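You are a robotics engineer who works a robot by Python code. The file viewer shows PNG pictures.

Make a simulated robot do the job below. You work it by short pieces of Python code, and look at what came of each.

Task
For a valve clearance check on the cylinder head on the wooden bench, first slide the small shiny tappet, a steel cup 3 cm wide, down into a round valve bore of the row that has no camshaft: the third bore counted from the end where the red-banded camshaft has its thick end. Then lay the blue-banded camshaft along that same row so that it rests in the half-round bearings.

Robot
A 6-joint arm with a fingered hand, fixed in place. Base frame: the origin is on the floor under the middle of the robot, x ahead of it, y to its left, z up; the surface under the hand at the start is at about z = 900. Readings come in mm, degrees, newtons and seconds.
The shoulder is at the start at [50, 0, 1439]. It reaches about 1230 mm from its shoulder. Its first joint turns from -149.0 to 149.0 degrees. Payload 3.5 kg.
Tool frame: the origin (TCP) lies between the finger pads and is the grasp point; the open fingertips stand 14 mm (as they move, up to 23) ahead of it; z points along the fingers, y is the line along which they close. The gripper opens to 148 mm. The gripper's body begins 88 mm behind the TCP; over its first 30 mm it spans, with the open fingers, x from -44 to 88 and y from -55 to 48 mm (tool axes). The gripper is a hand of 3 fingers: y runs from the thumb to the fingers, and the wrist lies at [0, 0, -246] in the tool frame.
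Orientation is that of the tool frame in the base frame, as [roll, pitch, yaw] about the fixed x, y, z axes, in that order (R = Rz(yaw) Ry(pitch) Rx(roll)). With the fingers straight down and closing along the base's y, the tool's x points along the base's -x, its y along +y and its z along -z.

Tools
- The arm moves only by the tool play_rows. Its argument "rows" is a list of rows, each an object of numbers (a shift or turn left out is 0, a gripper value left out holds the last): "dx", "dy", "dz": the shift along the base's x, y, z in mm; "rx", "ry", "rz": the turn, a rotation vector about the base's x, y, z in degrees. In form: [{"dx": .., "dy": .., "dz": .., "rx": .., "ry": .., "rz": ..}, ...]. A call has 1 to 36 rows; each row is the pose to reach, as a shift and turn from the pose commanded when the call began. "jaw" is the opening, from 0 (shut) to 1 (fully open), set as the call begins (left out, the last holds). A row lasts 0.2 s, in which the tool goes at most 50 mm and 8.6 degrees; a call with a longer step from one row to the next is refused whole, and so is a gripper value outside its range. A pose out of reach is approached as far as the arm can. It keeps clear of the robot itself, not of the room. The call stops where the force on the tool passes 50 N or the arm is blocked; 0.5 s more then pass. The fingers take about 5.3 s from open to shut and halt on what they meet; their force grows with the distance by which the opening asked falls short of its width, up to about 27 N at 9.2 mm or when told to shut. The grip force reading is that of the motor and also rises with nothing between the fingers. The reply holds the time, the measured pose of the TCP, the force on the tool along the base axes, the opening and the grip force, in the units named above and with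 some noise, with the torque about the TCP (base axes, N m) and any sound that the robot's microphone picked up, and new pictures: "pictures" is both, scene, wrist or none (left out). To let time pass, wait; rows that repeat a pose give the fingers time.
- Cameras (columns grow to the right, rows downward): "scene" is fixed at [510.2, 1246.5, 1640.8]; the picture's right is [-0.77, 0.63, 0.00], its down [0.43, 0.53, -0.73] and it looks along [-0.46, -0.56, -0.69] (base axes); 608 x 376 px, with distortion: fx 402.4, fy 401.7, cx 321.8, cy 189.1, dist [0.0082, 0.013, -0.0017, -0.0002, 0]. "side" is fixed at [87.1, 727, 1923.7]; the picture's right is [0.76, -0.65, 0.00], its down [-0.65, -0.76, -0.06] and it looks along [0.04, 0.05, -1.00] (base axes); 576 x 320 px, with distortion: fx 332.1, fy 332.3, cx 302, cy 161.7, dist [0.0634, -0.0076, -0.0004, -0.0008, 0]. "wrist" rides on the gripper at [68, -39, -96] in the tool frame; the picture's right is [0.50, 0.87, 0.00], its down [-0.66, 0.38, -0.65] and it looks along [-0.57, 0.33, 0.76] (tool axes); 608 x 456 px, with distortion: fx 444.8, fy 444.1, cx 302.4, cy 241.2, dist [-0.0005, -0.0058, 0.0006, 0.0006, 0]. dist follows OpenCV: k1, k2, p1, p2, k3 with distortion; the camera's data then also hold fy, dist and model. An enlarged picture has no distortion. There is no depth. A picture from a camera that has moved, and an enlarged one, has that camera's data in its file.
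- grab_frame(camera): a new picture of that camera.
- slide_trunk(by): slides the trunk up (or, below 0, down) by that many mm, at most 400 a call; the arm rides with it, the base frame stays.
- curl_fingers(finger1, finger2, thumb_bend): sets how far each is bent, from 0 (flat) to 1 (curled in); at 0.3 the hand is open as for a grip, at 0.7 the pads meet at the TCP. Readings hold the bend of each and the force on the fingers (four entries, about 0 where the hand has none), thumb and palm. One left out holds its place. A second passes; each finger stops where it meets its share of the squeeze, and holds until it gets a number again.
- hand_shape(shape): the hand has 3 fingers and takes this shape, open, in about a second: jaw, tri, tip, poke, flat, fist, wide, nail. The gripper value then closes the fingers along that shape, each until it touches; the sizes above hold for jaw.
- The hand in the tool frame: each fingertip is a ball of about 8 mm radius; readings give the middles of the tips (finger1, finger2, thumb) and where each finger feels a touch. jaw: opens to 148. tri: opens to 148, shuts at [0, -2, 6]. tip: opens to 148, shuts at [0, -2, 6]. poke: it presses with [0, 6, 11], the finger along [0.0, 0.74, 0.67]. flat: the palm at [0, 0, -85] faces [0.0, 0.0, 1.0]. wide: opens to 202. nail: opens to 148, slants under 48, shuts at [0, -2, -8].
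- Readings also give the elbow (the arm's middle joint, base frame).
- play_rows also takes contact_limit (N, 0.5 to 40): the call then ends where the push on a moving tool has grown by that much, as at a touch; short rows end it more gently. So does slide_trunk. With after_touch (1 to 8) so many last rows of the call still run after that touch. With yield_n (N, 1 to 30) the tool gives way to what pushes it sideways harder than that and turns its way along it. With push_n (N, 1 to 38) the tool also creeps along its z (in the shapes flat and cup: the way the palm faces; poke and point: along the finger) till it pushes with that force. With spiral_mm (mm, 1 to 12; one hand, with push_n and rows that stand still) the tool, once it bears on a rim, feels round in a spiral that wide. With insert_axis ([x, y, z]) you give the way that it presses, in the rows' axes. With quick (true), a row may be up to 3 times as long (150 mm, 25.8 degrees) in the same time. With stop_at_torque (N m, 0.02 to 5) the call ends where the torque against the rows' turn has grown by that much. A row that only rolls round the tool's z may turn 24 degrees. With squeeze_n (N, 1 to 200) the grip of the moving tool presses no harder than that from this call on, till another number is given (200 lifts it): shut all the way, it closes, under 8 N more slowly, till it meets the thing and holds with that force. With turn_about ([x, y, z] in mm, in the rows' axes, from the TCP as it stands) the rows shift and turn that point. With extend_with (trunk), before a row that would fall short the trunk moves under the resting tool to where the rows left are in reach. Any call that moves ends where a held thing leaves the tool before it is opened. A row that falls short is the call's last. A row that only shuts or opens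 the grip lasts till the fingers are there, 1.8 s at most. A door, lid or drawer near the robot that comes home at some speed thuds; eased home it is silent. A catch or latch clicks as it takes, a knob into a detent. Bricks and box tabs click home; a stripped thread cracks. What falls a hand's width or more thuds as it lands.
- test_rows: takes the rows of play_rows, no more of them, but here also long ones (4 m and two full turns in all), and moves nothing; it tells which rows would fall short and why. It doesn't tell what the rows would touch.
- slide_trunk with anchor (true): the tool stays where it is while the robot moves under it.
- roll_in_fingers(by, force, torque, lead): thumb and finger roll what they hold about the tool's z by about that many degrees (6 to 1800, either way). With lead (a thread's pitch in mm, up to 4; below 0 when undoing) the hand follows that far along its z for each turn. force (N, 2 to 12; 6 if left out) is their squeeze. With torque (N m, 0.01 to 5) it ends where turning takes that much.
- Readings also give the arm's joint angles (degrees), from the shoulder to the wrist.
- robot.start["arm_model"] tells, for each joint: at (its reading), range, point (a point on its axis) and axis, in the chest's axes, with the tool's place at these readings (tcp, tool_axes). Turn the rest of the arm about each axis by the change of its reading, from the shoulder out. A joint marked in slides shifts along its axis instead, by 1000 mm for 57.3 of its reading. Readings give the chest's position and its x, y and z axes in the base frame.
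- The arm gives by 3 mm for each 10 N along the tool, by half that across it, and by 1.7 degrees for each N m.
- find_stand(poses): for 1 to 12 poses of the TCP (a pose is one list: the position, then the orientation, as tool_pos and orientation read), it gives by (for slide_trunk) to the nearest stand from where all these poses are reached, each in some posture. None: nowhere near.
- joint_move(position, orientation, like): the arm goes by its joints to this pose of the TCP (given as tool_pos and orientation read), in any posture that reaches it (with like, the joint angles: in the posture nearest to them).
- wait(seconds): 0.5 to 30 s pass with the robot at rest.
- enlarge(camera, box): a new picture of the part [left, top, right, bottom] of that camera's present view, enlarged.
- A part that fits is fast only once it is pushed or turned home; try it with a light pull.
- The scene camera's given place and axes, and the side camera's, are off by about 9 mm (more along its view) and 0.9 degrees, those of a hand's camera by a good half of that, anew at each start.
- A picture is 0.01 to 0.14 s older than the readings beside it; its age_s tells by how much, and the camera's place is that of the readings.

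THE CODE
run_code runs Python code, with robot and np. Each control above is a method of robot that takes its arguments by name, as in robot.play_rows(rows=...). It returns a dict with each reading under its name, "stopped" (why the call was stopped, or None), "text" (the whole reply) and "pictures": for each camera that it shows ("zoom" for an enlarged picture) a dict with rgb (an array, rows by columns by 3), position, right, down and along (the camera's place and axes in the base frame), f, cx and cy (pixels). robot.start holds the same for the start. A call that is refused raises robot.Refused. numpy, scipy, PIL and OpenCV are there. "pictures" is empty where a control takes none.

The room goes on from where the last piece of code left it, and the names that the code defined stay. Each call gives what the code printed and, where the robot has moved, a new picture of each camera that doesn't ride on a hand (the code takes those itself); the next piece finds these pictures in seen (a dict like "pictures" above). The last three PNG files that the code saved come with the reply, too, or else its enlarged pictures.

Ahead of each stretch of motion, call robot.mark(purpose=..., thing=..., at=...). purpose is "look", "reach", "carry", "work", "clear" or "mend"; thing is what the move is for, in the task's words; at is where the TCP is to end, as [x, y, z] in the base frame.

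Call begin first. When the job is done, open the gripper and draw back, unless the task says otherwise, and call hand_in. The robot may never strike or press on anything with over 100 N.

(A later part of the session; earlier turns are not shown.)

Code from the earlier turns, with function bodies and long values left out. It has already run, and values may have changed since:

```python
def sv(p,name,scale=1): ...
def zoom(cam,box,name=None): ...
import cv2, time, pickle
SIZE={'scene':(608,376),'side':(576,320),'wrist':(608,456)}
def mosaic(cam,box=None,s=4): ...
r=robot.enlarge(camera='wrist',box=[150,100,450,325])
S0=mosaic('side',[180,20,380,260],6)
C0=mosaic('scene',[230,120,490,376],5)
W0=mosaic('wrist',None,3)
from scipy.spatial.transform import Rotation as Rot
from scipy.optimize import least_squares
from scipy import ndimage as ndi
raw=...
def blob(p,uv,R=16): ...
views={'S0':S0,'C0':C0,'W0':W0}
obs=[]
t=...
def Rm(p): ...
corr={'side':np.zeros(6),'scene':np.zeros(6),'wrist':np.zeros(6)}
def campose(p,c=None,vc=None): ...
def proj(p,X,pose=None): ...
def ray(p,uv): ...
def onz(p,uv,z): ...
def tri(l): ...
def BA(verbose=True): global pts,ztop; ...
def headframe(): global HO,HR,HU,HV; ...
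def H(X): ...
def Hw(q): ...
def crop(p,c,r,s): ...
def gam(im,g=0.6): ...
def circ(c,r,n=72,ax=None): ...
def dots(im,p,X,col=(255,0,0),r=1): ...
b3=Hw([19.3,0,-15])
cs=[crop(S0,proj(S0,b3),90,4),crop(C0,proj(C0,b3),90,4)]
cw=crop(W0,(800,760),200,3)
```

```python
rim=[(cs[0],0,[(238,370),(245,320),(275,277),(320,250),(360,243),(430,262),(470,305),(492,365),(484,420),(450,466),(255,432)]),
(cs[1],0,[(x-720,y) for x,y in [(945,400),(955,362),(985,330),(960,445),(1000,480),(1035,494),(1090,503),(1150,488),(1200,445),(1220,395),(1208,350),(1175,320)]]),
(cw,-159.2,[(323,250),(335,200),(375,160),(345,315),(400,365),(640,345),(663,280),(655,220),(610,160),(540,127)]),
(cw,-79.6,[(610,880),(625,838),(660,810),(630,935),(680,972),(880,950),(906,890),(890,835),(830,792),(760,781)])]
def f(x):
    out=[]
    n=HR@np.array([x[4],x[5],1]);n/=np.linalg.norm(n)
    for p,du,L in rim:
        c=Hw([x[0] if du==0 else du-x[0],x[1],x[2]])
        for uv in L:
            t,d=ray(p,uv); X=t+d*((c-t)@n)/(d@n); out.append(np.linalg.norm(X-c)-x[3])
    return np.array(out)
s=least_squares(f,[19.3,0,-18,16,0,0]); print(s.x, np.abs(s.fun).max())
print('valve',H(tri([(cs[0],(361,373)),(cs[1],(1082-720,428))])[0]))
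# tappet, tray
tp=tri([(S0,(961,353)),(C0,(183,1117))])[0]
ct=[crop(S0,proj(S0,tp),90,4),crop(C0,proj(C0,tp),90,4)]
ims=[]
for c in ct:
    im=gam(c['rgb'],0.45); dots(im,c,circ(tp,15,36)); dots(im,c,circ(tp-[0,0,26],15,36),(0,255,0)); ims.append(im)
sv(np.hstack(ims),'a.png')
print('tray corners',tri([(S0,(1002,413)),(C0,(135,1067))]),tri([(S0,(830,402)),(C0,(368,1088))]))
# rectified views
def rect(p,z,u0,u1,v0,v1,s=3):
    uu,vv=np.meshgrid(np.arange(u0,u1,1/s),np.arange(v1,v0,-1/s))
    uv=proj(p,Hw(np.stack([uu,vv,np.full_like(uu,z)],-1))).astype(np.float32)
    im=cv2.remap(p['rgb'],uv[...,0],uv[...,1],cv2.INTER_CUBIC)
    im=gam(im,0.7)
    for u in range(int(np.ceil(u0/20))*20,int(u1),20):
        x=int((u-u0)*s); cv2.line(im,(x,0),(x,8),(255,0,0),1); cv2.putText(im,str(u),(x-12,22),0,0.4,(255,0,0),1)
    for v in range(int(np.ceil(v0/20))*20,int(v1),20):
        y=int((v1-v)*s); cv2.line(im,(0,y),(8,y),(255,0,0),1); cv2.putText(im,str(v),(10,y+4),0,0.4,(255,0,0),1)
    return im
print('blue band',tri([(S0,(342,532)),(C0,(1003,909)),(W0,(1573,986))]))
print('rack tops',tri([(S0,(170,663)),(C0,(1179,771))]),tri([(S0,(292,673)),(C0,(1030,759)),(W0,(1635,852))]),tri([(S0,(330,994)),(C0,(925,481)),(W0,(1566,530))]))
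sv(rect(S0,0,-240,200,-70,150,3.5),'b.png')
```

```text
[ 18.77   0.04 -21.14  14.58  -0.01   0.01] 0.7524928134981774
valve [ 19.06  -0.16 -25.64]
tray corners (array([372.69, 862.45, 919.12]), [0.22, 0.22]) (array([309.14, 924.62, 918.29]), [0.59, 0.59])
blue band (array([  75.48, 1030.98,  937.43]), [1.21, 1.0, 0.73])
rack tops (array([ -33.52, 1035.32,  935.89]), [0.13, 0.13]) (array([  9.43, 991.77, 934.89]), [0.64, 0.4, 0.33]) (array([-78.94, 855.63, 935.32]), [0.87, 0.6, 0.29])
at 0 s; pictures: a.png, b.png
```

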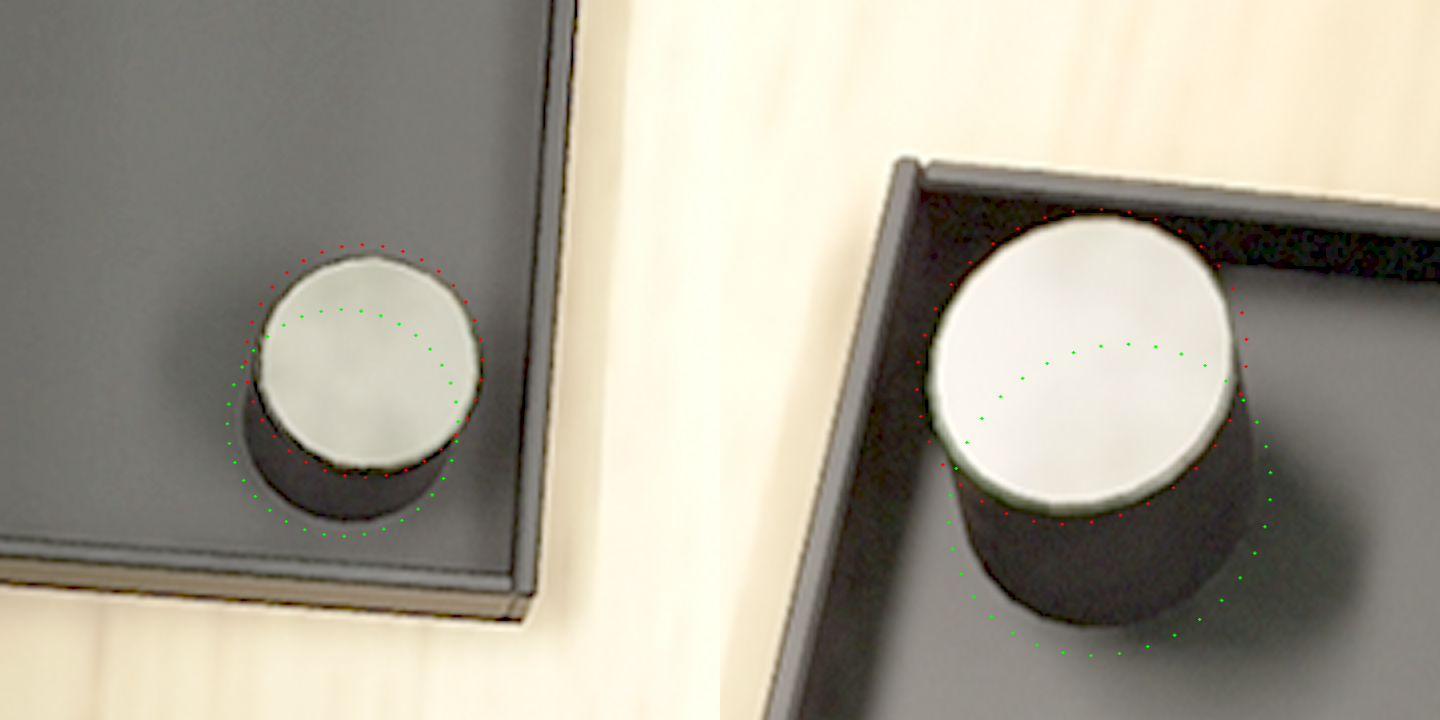

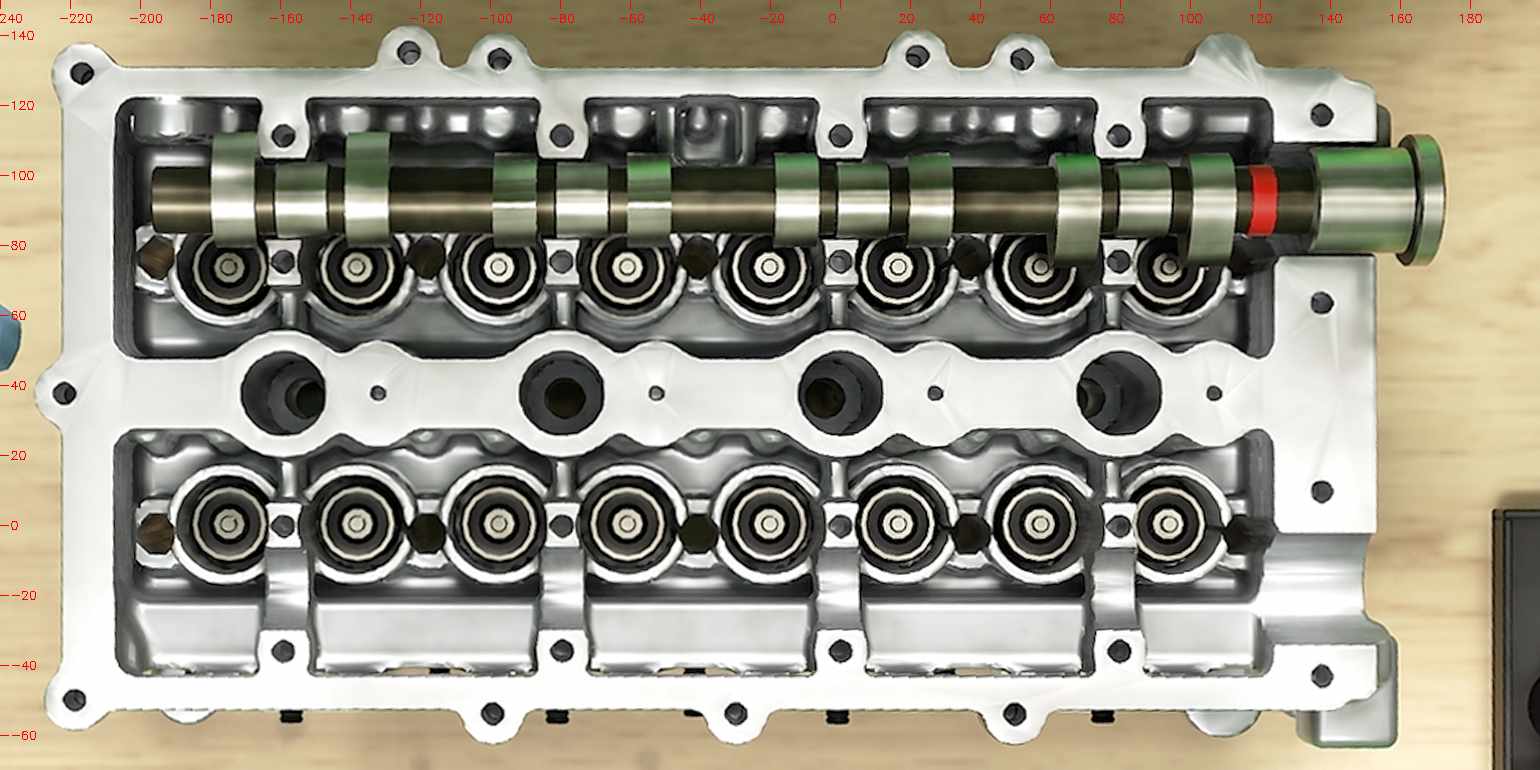

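```python
Hc=mosaic('scene',[310,0,430,110],6); Hs=mosaic('side',[220,230,330,320],6)
sv(gam(Hc['rgb']),'a.png',1.5); sv(gam(Hs['rgb']),'b.png',1.5)
top=[(ct[0],[(256,362),(370,254),(481,365),(368,471),(290,285),(450,288),(448,440),(288,438)]),
(ct[1],[(x-720,y) for x,y in [(927,380),(1100,214),(1237,350),(1060,516),(975,265),(1200,250),(1190,455),(960,470)]])]
bot=[(ct[0],[(245,420),(262,475),(300,508),(350,520),(400,507),(435,475)]),(ct[1],[(x-720,y) for x,y in [(972,545),(1010,600),(1090,627),(1160,610),(1215,565),(1248,505)]])]
def f(x):
    out=[]
    for L,z in ((top,x[2]),(bot,x[2]-x[4])):
        for p,l in L:
            for uv in l: out.append(np.linalg.norm(onz(p,uv,z)[:2]-x[:2])-x[3])
    return np.array(out)
s=least_squares(f,[*tp,14,24]); print(s.x,s.fun.round(1))
print(robot.find_stand(poses=[[372,897,945,180,0,180],[166,778,1055,180,0,135],[-20,930,945,180,0,135]])['text'])
```

```text
[372.78 897.3  933.96  14.08  21.99] [-0.2 -0.2  0.5  0.1 -0.3  0.2  0.4 -0.1 -0.3  0.2  0.3  0.4 -0.   0.7  0.  -0.  -0.7 -0.3 -0.2 -0.1 -0.1 -0.2 -0.9 -0.1  0.4  0.4  0.1  0.1]
by: None
at 0 s; pictures: scene, side, a.png, b.png
```

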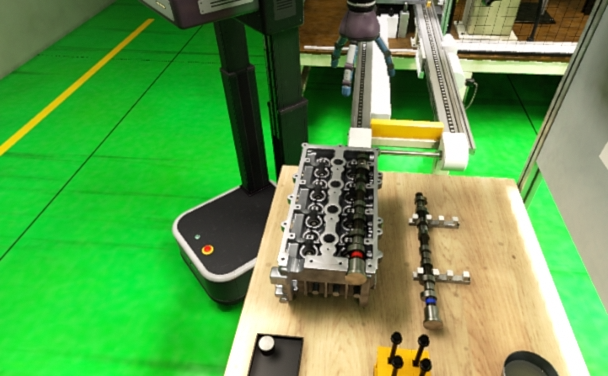

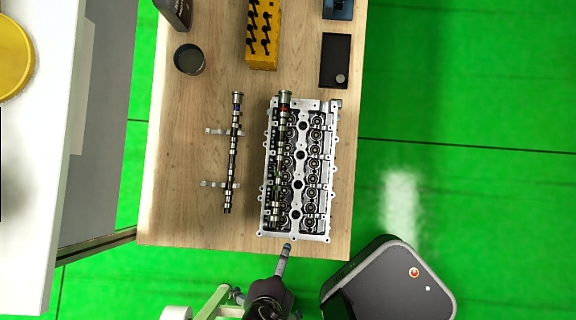

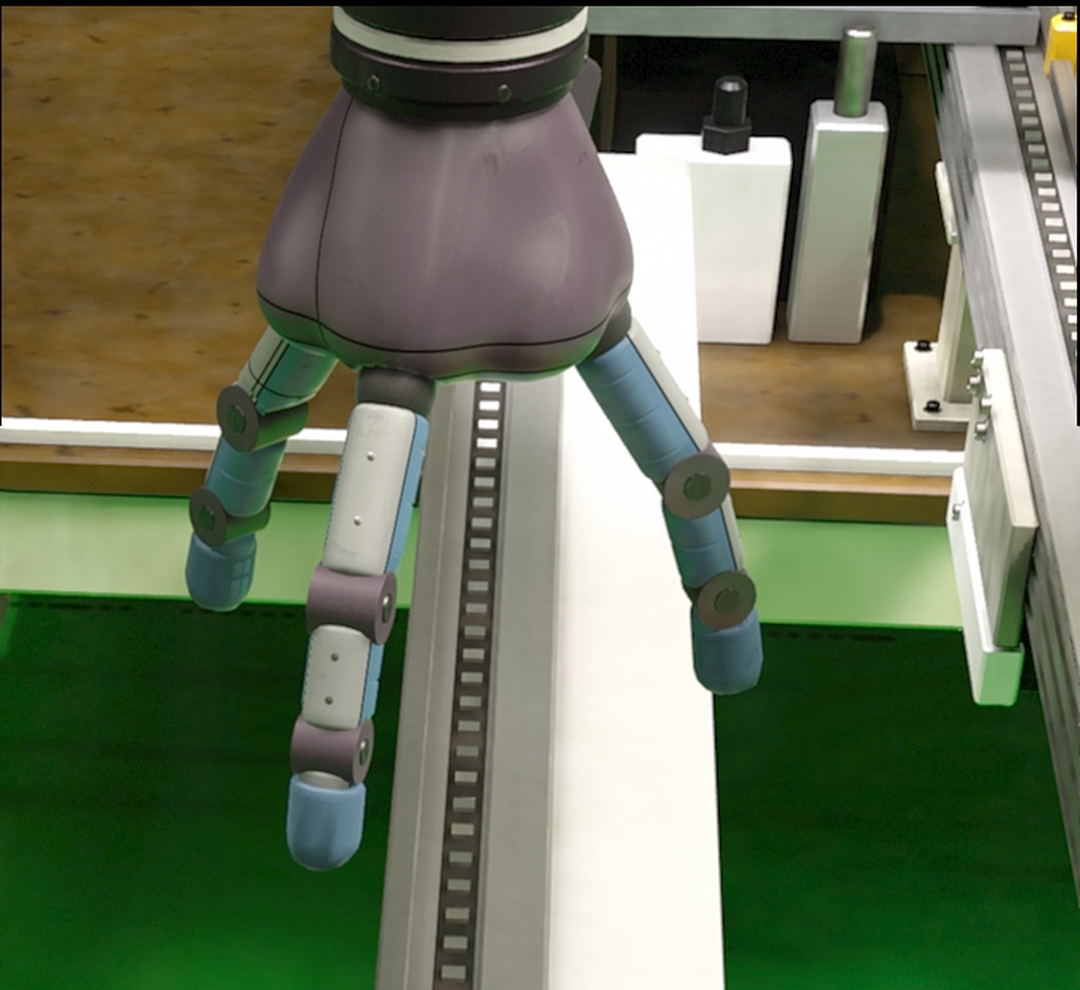

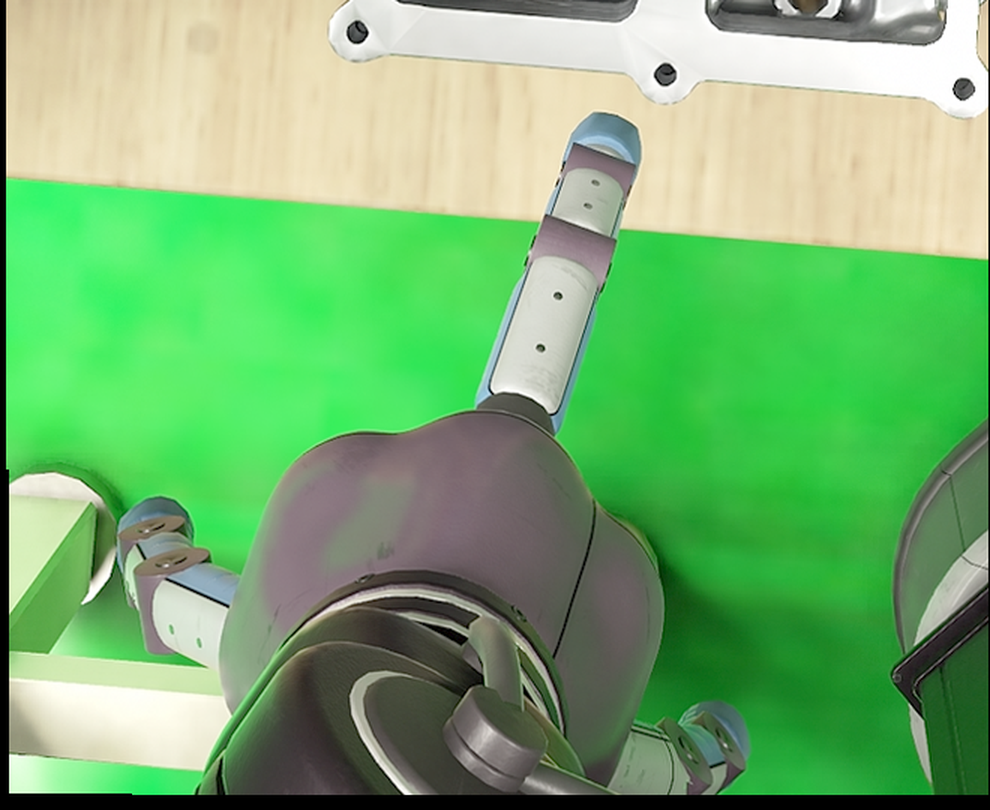

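```python
for dz in (-20,-40,-60,-100,-250):
    print(dz,robot.test_rows(rows=[{'dz':dz}])['text'])
print(robot.test_rows(rows=[{'dx':476,'dy':292,'dz':-30}])['text'])
for rz in (-170,-120,-90,90,120,170):
    print(rz,robot.test_rows(rows=[{'dx':476,'dy':292,'rz':rz}])['text'])
for P in [[372,897,945,180,0,180],[166,778,1055,180,0,135],[-20,930,945,180,0,135]]:
    print(robot.find_stand(poses=[P])['text'])
```

```text
-20 would fall short: row 1 (row 1: the arm can't take that pose from this posture; short by 20.0 mm and 0.0 degrees; no clear posture reaches the last pose from here; with extend_with the robot looks for a place from which the rows are in reach)
fingertips at the last pose, as now bent (base frame): [[-175.0, 646.0, 1167.0], [-33.0, 646.0, 1167.0], [-104.0, 523.0, 1167.0]]
-40 would fall short: row 1 (row 1: the arm can't take that pose from this posture; short by 39.0 mm and 0.0 degrees; no clear posture reaches the last pose from here; with extend_with the robot looks for a place from which the rows are in reach)
fingertips at the last pose, as now bent (base frame): [[-175.0, 646.0, 1147.0], [-33.0, 646.0, 1147.0], [-104.0, 523.0, 1147.0]]
-60 would fall short: row 1 (row 1: the arm can't take that pose from this posture; short by 59.0 mm and 0.0 degrees; no clear posture reaches the last pose from here; with extend_with the robot looks for a place from which the rows are in reach)
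fingertips at the last pose, as now bent (base frame): [[-175.0, 646.0, 1127.0], [-33.0, 646.0, 1127.0], [-104.0, 523.0, 1127.0]]
-100 would fall short: row 1 (row 1: the arm can't take that pose from this posture; short by 99.0 mm and 0.0 degrees; the last pose is in reach with the trunk moved by -100.0 mm; with extend_with the robot looks for a place from which the rows are in reach)
fingertips at the last pose, as now bent (base frame): [[-175.0, 646.0, 1087.0], [-33.0, 646.0, 1087.0], [-104.0, 523.0, 1087.0]]
-250 would fall short: row 1 (row 1: the arm can't take that pose from this posture; short by 249.0 mm and 0.0 degrees; the last pose is in reach with the trunk moved by -250.0 mm; with extend_with the robot looks for a place from which the rows are in reach)
fingertips at the last pose, as now bent (base frame): [[-175.0, 646.0, 937.0], [-33.0, 646.0, 937.0], [-104.0, 523.0, 937.0]]
would fall short: row 1 (row 1: the arm can't take that pose from this posture; short by 501.0 mm and 0.0 degrees; no clear posture reaches the last pose from here; with extend_with the robot looks for a place from which the rows are in reach)
fingertips at the last pose, as now bent (base frame): [[301.0, 938.0, 1157.0], [443.0, 938.0, 1157.0], [372.0, 815.0, 1157.0]]
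-170 would fall short: row 1 (row 1: the arm can't take that pose from this posture; short by 121.0 mm and 37.0 degrees; another posture of the arm reaches the last pose; with extend_with the robot looks for a place from which the rows are in reach)
fingertips at the last pose, as now bent (base frame): [[449.0, 869.0, 1187.0], [309.0, 844.0, 1187.0], [358.0, 978.0, 1187.0]]
-120 every row is in reach
fingertips at the last pose, as now bent (base frame): [[443.0, 938.0, 1187.0], [372.0, 815.0, 1187.0], [301.0, 938.0, 1187.0]]
-90 every row is in reach
fingertips at the last pose, as now bent (base frame): [[413.0, 968.0, 1187.0], [413.0, 826.0, 1187.0], [290.0, 897.0, 1187.0]]
90 every row is in reach
fingertips at the last pose, as now bent (base frame): [[331.0, 826.0, 1187.0], [331.0, 968.0, 1187.0], [454.0, 897.0, 1187.0]]
120 every row is in reach
fingertips at the last pose, as now bent (base frame): [[372.0, 815.0, 1187.0], [301.0, 938.0, 1187.0], [443.0, 938.0, 1187.0]]
170 would fall short: row 1 (row 1: the arm can't take that pose from this posture; short by 121.0 mm and 37.0 degrees; another posture of the arm reaches the last pose; with extend_with the robot looks for a place from which the rows are in reach)
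fingertips at the last pose, as now bent (base frame): [[435.0, 844.0, 1187.0], [295.0, 869.0, 1187.0], [386.0, 978.0, 1187.0]]
by: None
by: None
by: None
at 0 s; pictures: scene, side
```

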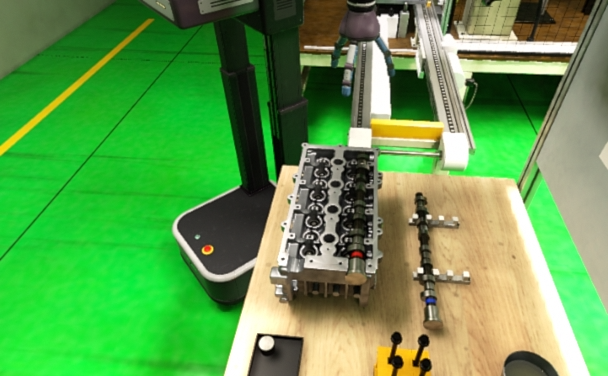

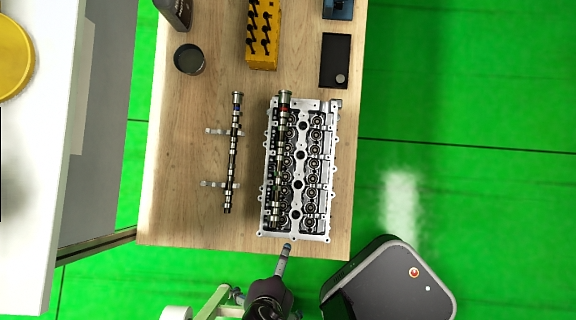

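```python
for dz in (-2,-5,5,10):
    print(dz,robot.test_rows(rows=[{'dz':dz}])['text'].split('\n')[0])
print(robot.test_rows(rows=[{'rx':15,'dz':8.4}])['text'].split('\n')[0])
print([m for m in dir(robot) if not m.startswith('_')])
print(H([75.48,1030.98,930]))
zb=927-ztop
ims=[rect(p,zb,-240,260,200,300,3) for p in (S0,C0,W0)]+[rect(p,0,-240,260,50,140,3) for p in (S0,C0,W0)]
sv(np.vstack(ims),'a.png')
```

```text
-2 every row is in reach
-5 would fall short: row 1 (row 1: the arm can't take that pose from this posture; short by 5.0 mm and 0.0 degrees; no clear posture reaches the last pose from here; with extend_with the robot looks for a place from which the rows are in reach)
5 would fall short: row 1 (row 1: the arm can't take that pose from this posture; short by 5.0 mm and 0.0 degrees; no clear posture reaches the last pose from here; with extend_with the robot looks for a place from which the rows are in reach)
10 would fall short: row 1 (row 1: the arm can't take that pose from this posture; short by 10.0 mm and 0.0 degrees; no clear posture reaches the last pose from here; with extend_with the robot looks for a place from which the rows are in reach)
would fall short: row 1 (row 1: the arm would meet the robot's body; short by 8.0 mm and 13.0 degrees; no clear posture reaches the last pose from here; it does with the tool turned by [-30.0, 0.0, 0.0] degrees about the base axes; with extend_with the robot looks for a place from which the rows are in reach)
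['Refused', 'start']
[ 134.16  242.97 -110.58]
at 0 s; pictures: scene, side, a.png
```

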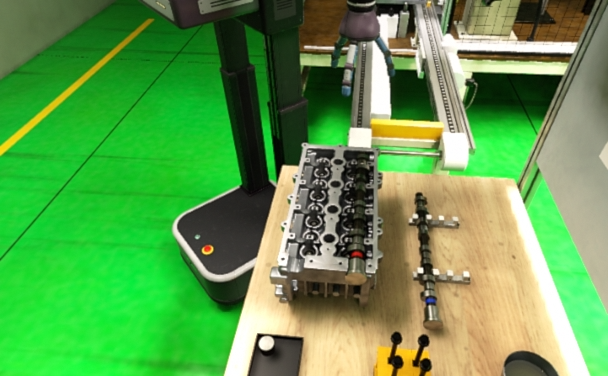

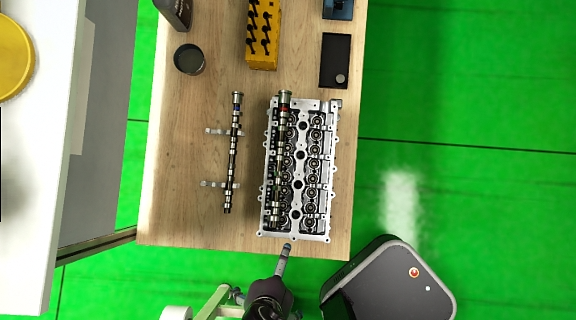

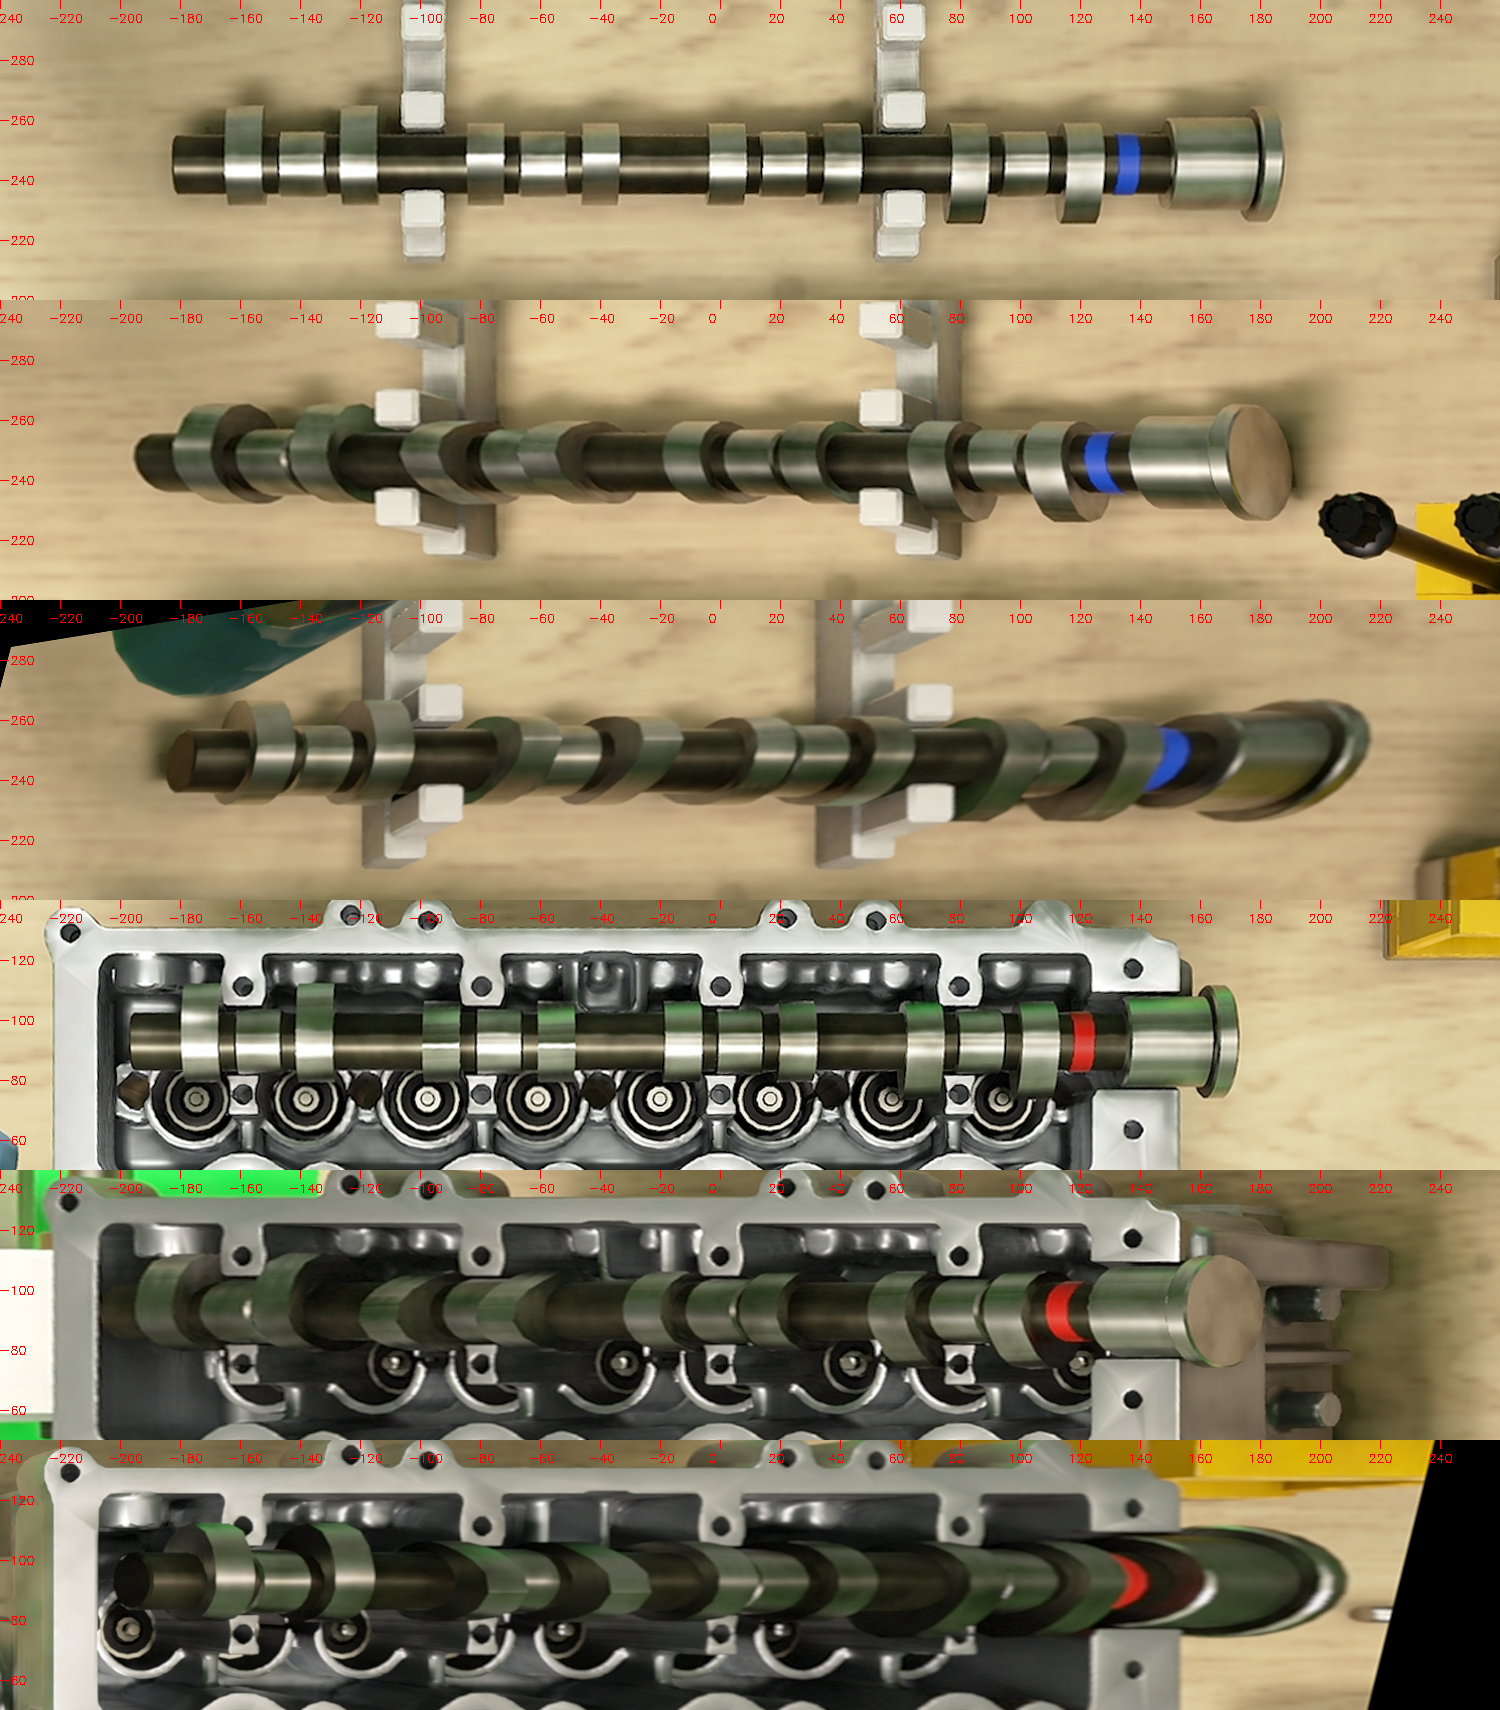

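```python
cmd=np.array([-104.0,605.2,1193.0]); cyaw=0.0; log=[]
def show(r):
    log.append(r)
    print({k:r[k] for k in ('stopped','time','tool_pos','orientation','force','ft_torque','grip_width','grasp_force','finger forces','fingertips','joint angles','chest position') if k in r})
    ex=[l for l in r['text'].split('\n') if l.split(':')[0] not in robot.start]
    if ex: print(ex)
    return r
def mkrows(d,rz=0,vmax=42,wmax=8,nmin=1):
    d=np.array(list(d)+[0]*(3-len(d)),float)
    n=max(nmin,int(np.ceil(max(np.linalg.norm(d)/vmax,abs(rz)/wmax)*1.5)))
    t=np.arange(1,n+1)/n; s=3*t**2-2*t**3
    return [dict(dx=float(d[0]*k),dy=float(d[1]*k),dz=float(d[2]*k),rz=float(rz*k)) for k in s]
def go(xy,yaw=None,vmax=42,nmin=1,**kw):
    global cyaw
    yaw=cyaw if yaw is None else yaw
    rows=mkrows(np.array(xy[:2])-cmd[:2],yaw-cyaw,vmax=vmax,nmin=nmin)
    r=robot.play_rows(rows=rows,**kw)
    cmd[:2]=xy[:2]; cyaw=yaw
    return show(r)
def lift(by,**kw):
    r=robot.slide_trunk(by=float(by),**kw); cmd[2]+=by
    return show(r)
print('bolt',H(tri([(S0,(506,141)),(C0,(832,1092))])[0]),'tappet',H(tp))
robot.mark(purpose='reach',thing='tappet',at=[373,897,943])
r=go([166,771],-46,jaw=0.62)
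W1=mosaic('wrist',None,3); W1['rd']=r
im=W1['rgb'].copy(); dots(im,W1,np.array(list(pts.values())),r=3); sv(im,'a.png')
print(W1['position'])
```

```text
bolt [286.7  156.82  26.42] tappet [ 249.46  -61.68 -106.72]
{'stopped': None, 'time': 1.9, 'tool_pos': [8.1, 672.1, 1193.1], 'orientation': [-179.8, -0.2, 161.3], 'force': [-0.4, -0.1, 0.3], 'ft_torque': [0.01, -0.02, 0.0], 'grip_width': 92.2, 'grasp_force': 0.0, 'finger forces': [0.1, 0.1, 0.1, 0.0, 0.0, 0.0], 'fingertips': [[45.5, 26.9, 6.4], [-45.7, 27.6, 6.3], [0.3, -53.9, 6.4]], 'joint angles': [-93.6, 0.0, 6.7, 6.6, 0.2, -90.0, 22.3], 'chest position': [0.8, 0.9, 1438.1]}
["out of reach, approached as far as the arm can: row 6 (row 6: the arm can't take that pose from this posture; short by 28.0 mm and 4.0 degrees)", "joints allow a turn about the tool's z of: [150.0, -190.0]"]
[ -69.2  655.3 1290.8]
at 2 s; pictures: scene, side, a.png
```

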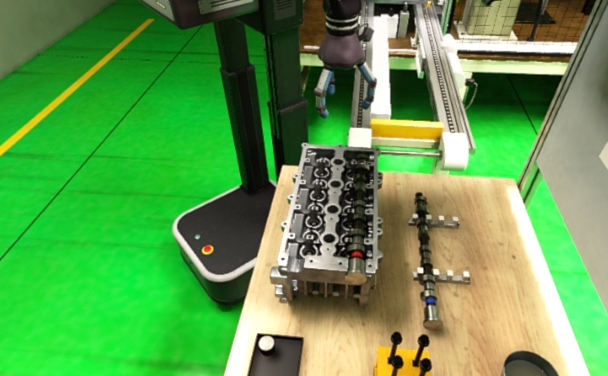

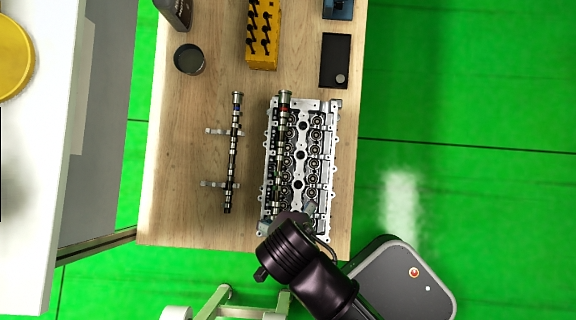

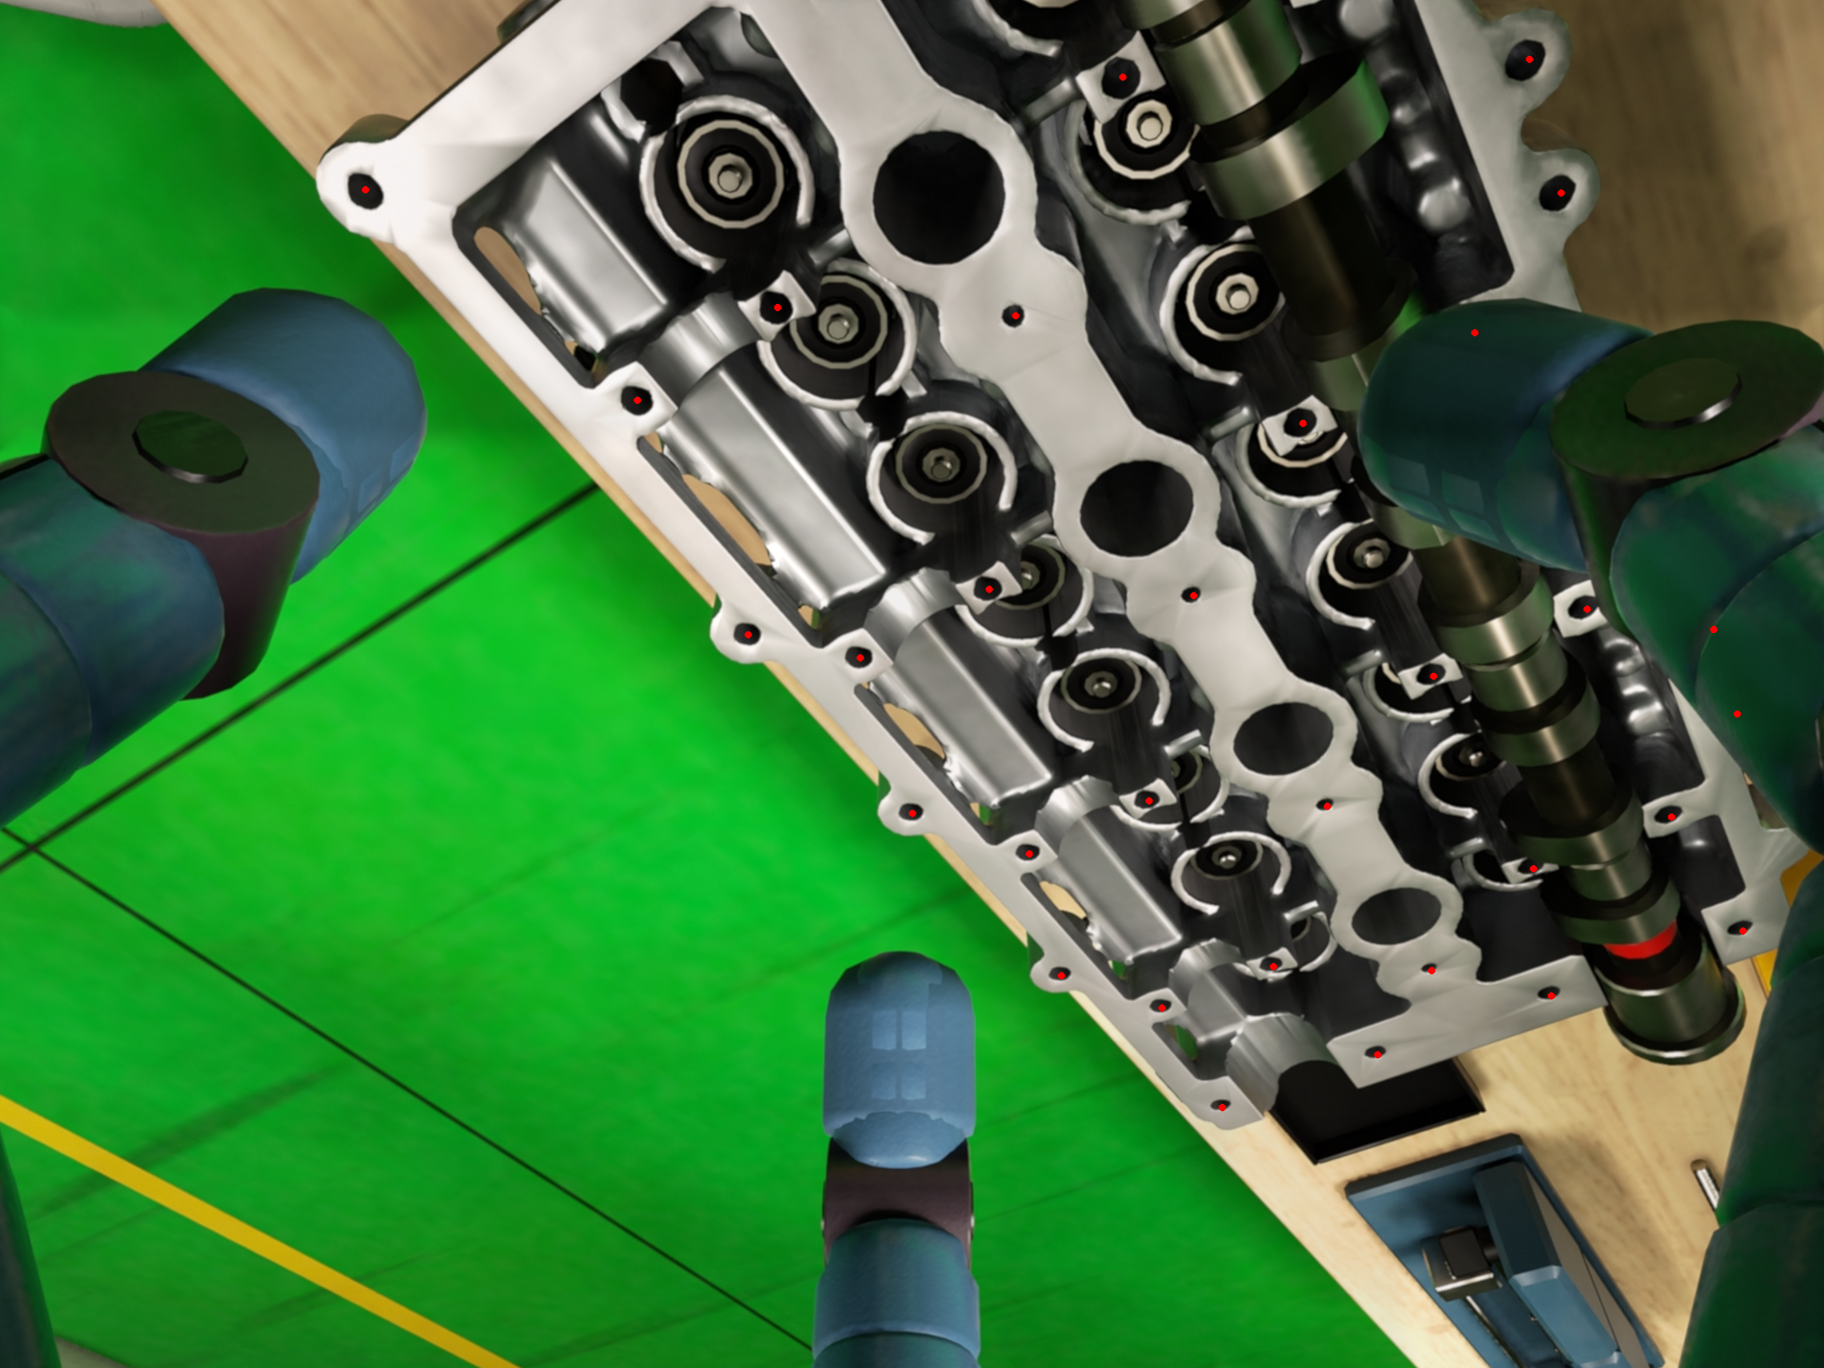

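```python
def addview(name,p,skip=(),tol=8,sig=0.8):
    global obs
    views[name]=p; obs=[o for o in obs if not(o[1]==name and o[0] in raw)]
    got=[]
    for n in raw:
        if n in skip: continue
        uv=proj(p,pts[n]); dist=np.linalg.norm(pts[n]-p['position'])
        t,R=campose(p); dep=((pts[n]-t)@R)[2]
        if dep<20: continue
        b=blob(p,uv,int(p['f']*4.6/dep)+3)
        if b is not None and np.linalg.norm(b-uv)<tol: obs.append((n,name,b,sig)); got.append(n)
    print(name,got)
addview('W1',W1,skip=('R3o','r1','r2','R1i'))
BA(); headframe()
print(r['text'])
for tgt,yw in (([166,771],-46),([373,897],-82)):
  for vm in (42,30,20):
    rows=mkrows(np.array(tgt)-[8.1,672.1],yw+18.7,vmax=vm)
    print(tgt,vm,len(rows),robot.test_rows(rows=rows)['text'])
print(robot.test_rows(rows=[{}])['text'])
```

```text
W1 ['A', 'E4o', 'E4i', 'E3o', 'E3i', 'E2o', 'E2i', 'E1o', 'E1i', 'E0o', 'E0i', 'R0i', 'R0o', 'R1o', 'R4i', 'R3i', 'R2i', 'm1', 'm2', 'm3', 'm4', 'e1', 'e2', 'e3', 'r3', 'r4']
S0 34 rms 0.33 max 1.2 E4i
C0 34 rms 0.2 max 0.5 m3
W0 27 rms 0.19 max 0.4 R2i
W1 26 rms 0.18 max 0.4 m1
side [-0.44 -2.8  -6.72 -0.21 -0.45 -0.22] sd [3.51 3.16 4.26 0.19 0.23 0.19]
scene [-6.87 -1.09  5.03  0.96 -0.47  0.15] sd [3.43 2.96 4.78 0.07 0.15 0.14]
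wrist [ 0.67 -1.36 -1.14 -0.04 -0.14 -0.43] sd [1.81 2.12 2.63 0.08 0.14 0.16]
W0 [-0.   -0.15  0.23  0.05 -0.02 -0.06]
W1 [ 0.02  0.11 -0.24 -0.05  0.01  0.03]
ztop 1039.682009447344 E2i [ 153.3  763.7 1039.7] sd [1.9  2.06 2.98]
head dir 45.073810892120896 pitch 79.85381577611402 origin [ 153.32  763.73 1039.68]
time: 1.9
tool_pos: [8.1, 672.1, 1193.1]
orientation: [-179.8, -0.2, 161.3]
force: [-0.4, -0.1, 0.3]
ft_torque: [0.01, -0.02, 0.0]
grip_width: 92.2
grasp_force: 0.0
shape: jaw
bend: [0.45, 0.45, 0.45]
finger forces: [0.1, 0.1, 0.1, 0.0, 0.0, 0.0]
fingertips: [[45.5, 26.9, 6.4], [-45.7, 27.6, 6.3], [0.3, -53.9, 6.4]]
joint angles: [-93.6, 0.0, 6.7, 6.6, 0.2, -90.0, 22.3]
elbow: [10.0, 569.2, 1437.7]
out of reach, approached as far as the arm can: row 6 (row 6: the arm can't take that pose from this posture; short by 28.0 mm and 4.0 degrees)
joints allow a turn about the tool's z of: [150.0, -190.0]
trunk travel left (down, up): [-954.0, 16.0]
chest position: [0.8, 0.9, 1438.1]
chest axes: [[1.0, 0.0, -0.0001], [0.0, 1.0, -0.0003], [0.0001, 0.0003, 1.0]]
[166, 771] 42 7 would fall short: row 3, 4, 5, 6, 7 (row 3: the arm can't take that pose from this posture; short by 13.0 mm and 2.0 degrees; no clear posture reaches the last pose from here; with extend_with the robot looks for a place from which the rows are in reach)
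fingertips at the last pose, as now bent (base frame): [[153.0, 823.0, 1184.0], [217.0, 757.0, 1184.0], [127.0, 734.0, 1184.0]]
[166, 771] 30 10 would fall short: row 4, 5, 6, 7, 8, 9, 10 (row 4: the arm can't take that pose from this posture; short by 16.0 mm and 2.0 degrees; no clear posture reaches the last pose from here; with extend_with the robot looks for a place from which the rows are in reach)
fingertips at the last pose, as now bent (base frame): [[153.0, 823.0, 1184.0], [217.0, 757.0, 1184.0], [127.0, 734.0, 1184.0]]
[166, 771] 20 14 would fall short: row 4, 5, 6, 7, 8, 9, 10, 11, 12, 13 (row 4: the arm can't take that pose from this posture; short by 8.0 mm and 1.0 degrees; no clear posture reaches the last pose from here; with extend_with the robot looks for a place from which the rows are in reach)
fingertips at the last pose, as now bent (base frame): [[153.0, 823.0, 1184.0], [217.0, 757.0, 1184.0], [127.0, 734.0, 1184.0]]
[373, 897] 42 16 would fall short: row 4, 5, 6, 7, 8, 9, 10, 11, 12 (row 4: the arm can't take that pose from this posture; short by 18.0 mm and 3.0 degrees; no clear posture reaches the last pose from here; with extend_with the robot looks for a place from which the rows are in reach)
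fingertips at the last pose, as now bent (base frame): [[393.0, 947.0, 1184.0], [406.0, 855.0, 1184.0], [319.0, 890.0, 1184.0]]
[373, 897] 30 22 would fall short: row 4, 5, 6, 7, 8, 9, 10, 11, 12 (row 4: the arm can't take that pose from this posture; short by 8.0 mm and 1.0 degrees; no clear posture reaches the last pose from here; with extend_with the robot looks for a place from which the rows are in reach)
fingertips at the last pose, as now bent (base frame): [[393.0, 947.0, 1184.0], [406.0, 855.0, 1184.0], [319.0, 890.0, 1184.0]]
[373, 897] 20 33 would fall short: row 4, 5, 6, 7, 8, 9, 10, 11, 12, 20, 28, 29, 33 (row 4: the arm can't take that pose from this posture; short by 7.0 mm and 1.0 degrees; no clear posture reaches the last pose from here; with extend_with the robot looks for a place from which the rows are in reach)
fingertips at the last pose, as now bent (base frame): [[393.0, 947.0, 1184.0], [406.0, 855.0, 1184.0], [319.0, 890.0, 1184.0]]
every row is in reach
fingertips at the last pose, as now bent (base frame): [[-27.0, 713.0, 1184.0], [60.0, 683.0, 1184.0], [-10.0, 621.0, 1184.0]]
at 2 s; pictures: scene, side
```

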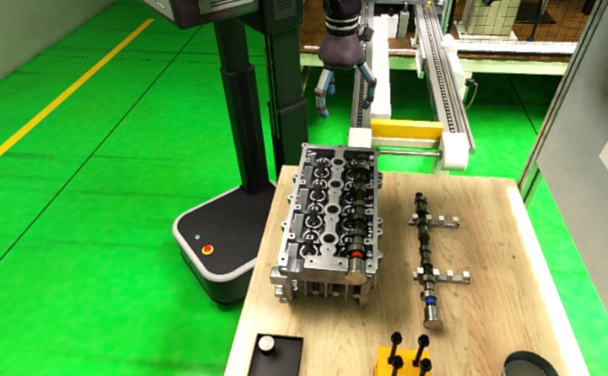

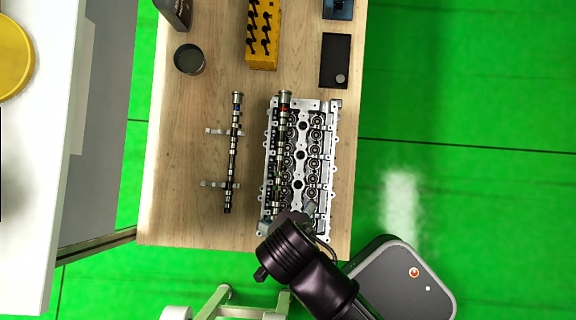

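```python
def T(rows): return robot.test_rows(rows=rows)['text'].split('\n')[0][:170]
for dz in (-6,-4,-3,-2,2,3,4,6): print('dz',dz,T([{'dz':dz}]))
for dz in (-2,-1,-0.5,0,0.5,1,2,3):
    rows=mkrows(np.array([373,897])-[8.1,672.1],-82+18.7,vmax=42)
    for q in rows: q['dz']=dz
    print(dz,T(rows))
print(T([{'dx':365,'dy':225,'rz':-63}]))
print(T([{'dx':158,'dy':99,'rz':-27}]))
print(T([{'dx':30,'dy':20,'rz':-5}]))
print(T([{'dx':30}]),T([{'dy':30}]),T([{'rz':8}]))
```

```text
dz -6 would fall short: row 1 (row 1: the arm can't take that pose from this posture; short by 7.0 mm and 0.0 degrees; no clear posture reaches the last pose from here; with ex
dz -4 would fall short: row 1 (row 1: the arm can't take that pose from this posture; short by 5.0 mm and 0.0 degrees; no clear posture reaches the last pose from here; with ex
dz -3 would fall short: row 1 (row 1: the arm can't take that pose from this posture; short by 4.0 mm and 0.0 degrees; no clear posture reaches the last pose from here; with ex
dz -2 every row is in reach
dz 2 every row is in reach
dz 3 every row is in reach
dz 4 would fall short: row 1 (row 1: the arm can't take that pose from this posture; short by 3.0 mm and 0.0 degrees; another posture of the arm reaches the last pose; with ex
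dz 6 would fall short: row 1 (row 1: the arm can't take that pose from this posture; short by 5.0 mm and 0.0 degrees; no clear posture reaches the last pose from here; with ex
-2 would fall short: row 1, 2, 3, 4, 5, 6, 7, 8, 9, 10, 11, 12, 13, 15 (row 1: the arm can't take that pose from this posture; short by 4.0 mm and 0.0 degrees; no clear post
-1 would fall short: row 3, 4, 5, 6, 7, 8, 9, 10, 11, 12, 13 (row 3: the arm can't take that pose from this posture; short by 22.0 mm and 3.0 degrees; no clear posture reach
-0.5 would fall short: row 3, 4, 5, 6, 7, 8, 9, 10, 11, 12, 13 (row 3: the arm can't take that pose from this posture; short by 11.0 mm and 2.0 degrees; no clear posture reach
0 would fall short: row 4, 5, 6, 7, 8, 9, 10, 11, 12 (row 4: the arm can't take that pose from this posture; short by 18.0 mm and 3.0 degrees; no clear posture reaches the 
0.5 would fall short: row 5, 6, 7, 8, 9, 10, 11, 12 (row 5: the arm can't take that pose from this posture; short by 31.0 mm and 5.0 degrees; no clear posture reaches the las
1 would fall short: row 5, 6, 7, 9, 10, 11 (row 5: the arm can't take that pose from this posture; short by 20.0 mm and 3.0 degrees; no clear posture reaches the last pose 
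2 every row is in reach
3 every row is in reach
would fall short: row 1 (row 1: the arm can't take that pose from this posture; short by 261.0 mm and 38.0 degrees; no clear posture reaches the last pose from here; with
would fall short: row 1 (row 1: the arm can't take that pose from this posture; short by 23.0 mm and 3.0 degrees; no clear posture reaches the last pose from here; with e
every row is in reach
every row is in reach every row is in reach every row is in reach
at 2 s; pictures: scene, side
```

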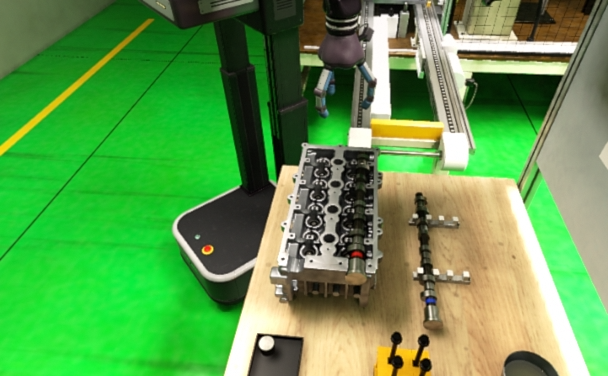

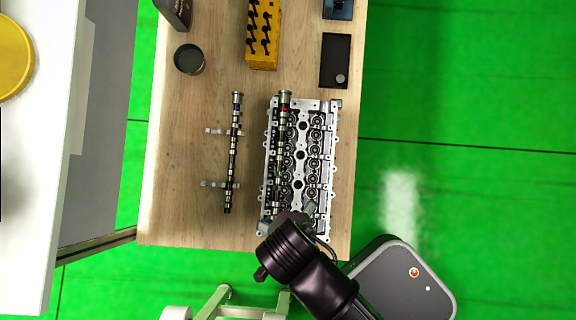

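```python
cmd[:]=[7.9,672.2,1193]; cyaw=-18.7
def okrows(rows,cands=(0,0.5,1,1.5,2,2.5,3,-0.5,-1)):
    for dz in cands:
        rr=[dict(q,dz=q.get('dz',0)+dz) for q in rows]
        if T(rr).startswith('every'): print('dz',dz,'rows',len(rr)); return rr
    raise RuntimeError('no rows pass')
def go(xy,yaw=None,vmax=42,nmin=1,**kw):
    global cyaw
    yaw=cyaw if yaw is None else yaw
    rows=okrows(mkrows(np.array(xy[:2])-cmd[:2],yaw-cyaw,vmax=vmax,nmin=nmin))
    r=robot.play_rows(rows=rows,**kw)
    cmd[:2]=xy[:2]; cyaw=yaw
    return show(r)
tp=tri([(S0,(961.5,353)),(C0,(183,1117))]); print(tp); tp=tp[0]
robot.mark(purpose='reach',thing='tappet',at=[float(tp[0]),float(tp[1]),936])
r=go(tp[:2],-82,jaw=0.32)
W2=mosaic('wrist',None,2); W2['rd']=r
im=W2['rgb'].copy(); dots(im,W2,np.array(list(pts.values())),r=2); dots(im,W2,circ(tp,14)); sv(im,'a.png')
```

```text
(array([373.81, 897.05, 932.56]), [0.71, 0.71])
dz 2 rows 16
{'stopped': None, 'time': 4.0, 'tool_pos': [173.3, 776.9, 1193.1], 'orientation': [-179.7, -0.1, 132.5], 'force': [0.4, -0.8, 0.6], 'ft_torque': [0.01, 0.0, 0.01], 'grip_width': 47.0, 'grasp_force': 0.0, 'finger forces': [0.1, 0.0, 0.0, 0.0, 0.0, 0.0], 'fingertips': [[27.9, 15.9, 5.7], [-28.0, 16.2, 6.7], [-0.8, -31.5, 5.8]], 'joint angles': [-80.9, 0.0, 10.0, 9.9, 0.2, -90.1, 38.4], 'chest position': [0.5, 0.7, 1438.1]}
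["out of reach, approached as far as the arm can: row 8 (row 8: the arm can't take that pose from this posture; short by 20.0 mm and 3.0 degrees)", "joints allow a turn about the tool's z of: [130.0, -210.0]"]
at 4 s; pictures: scene, side, a.png
```

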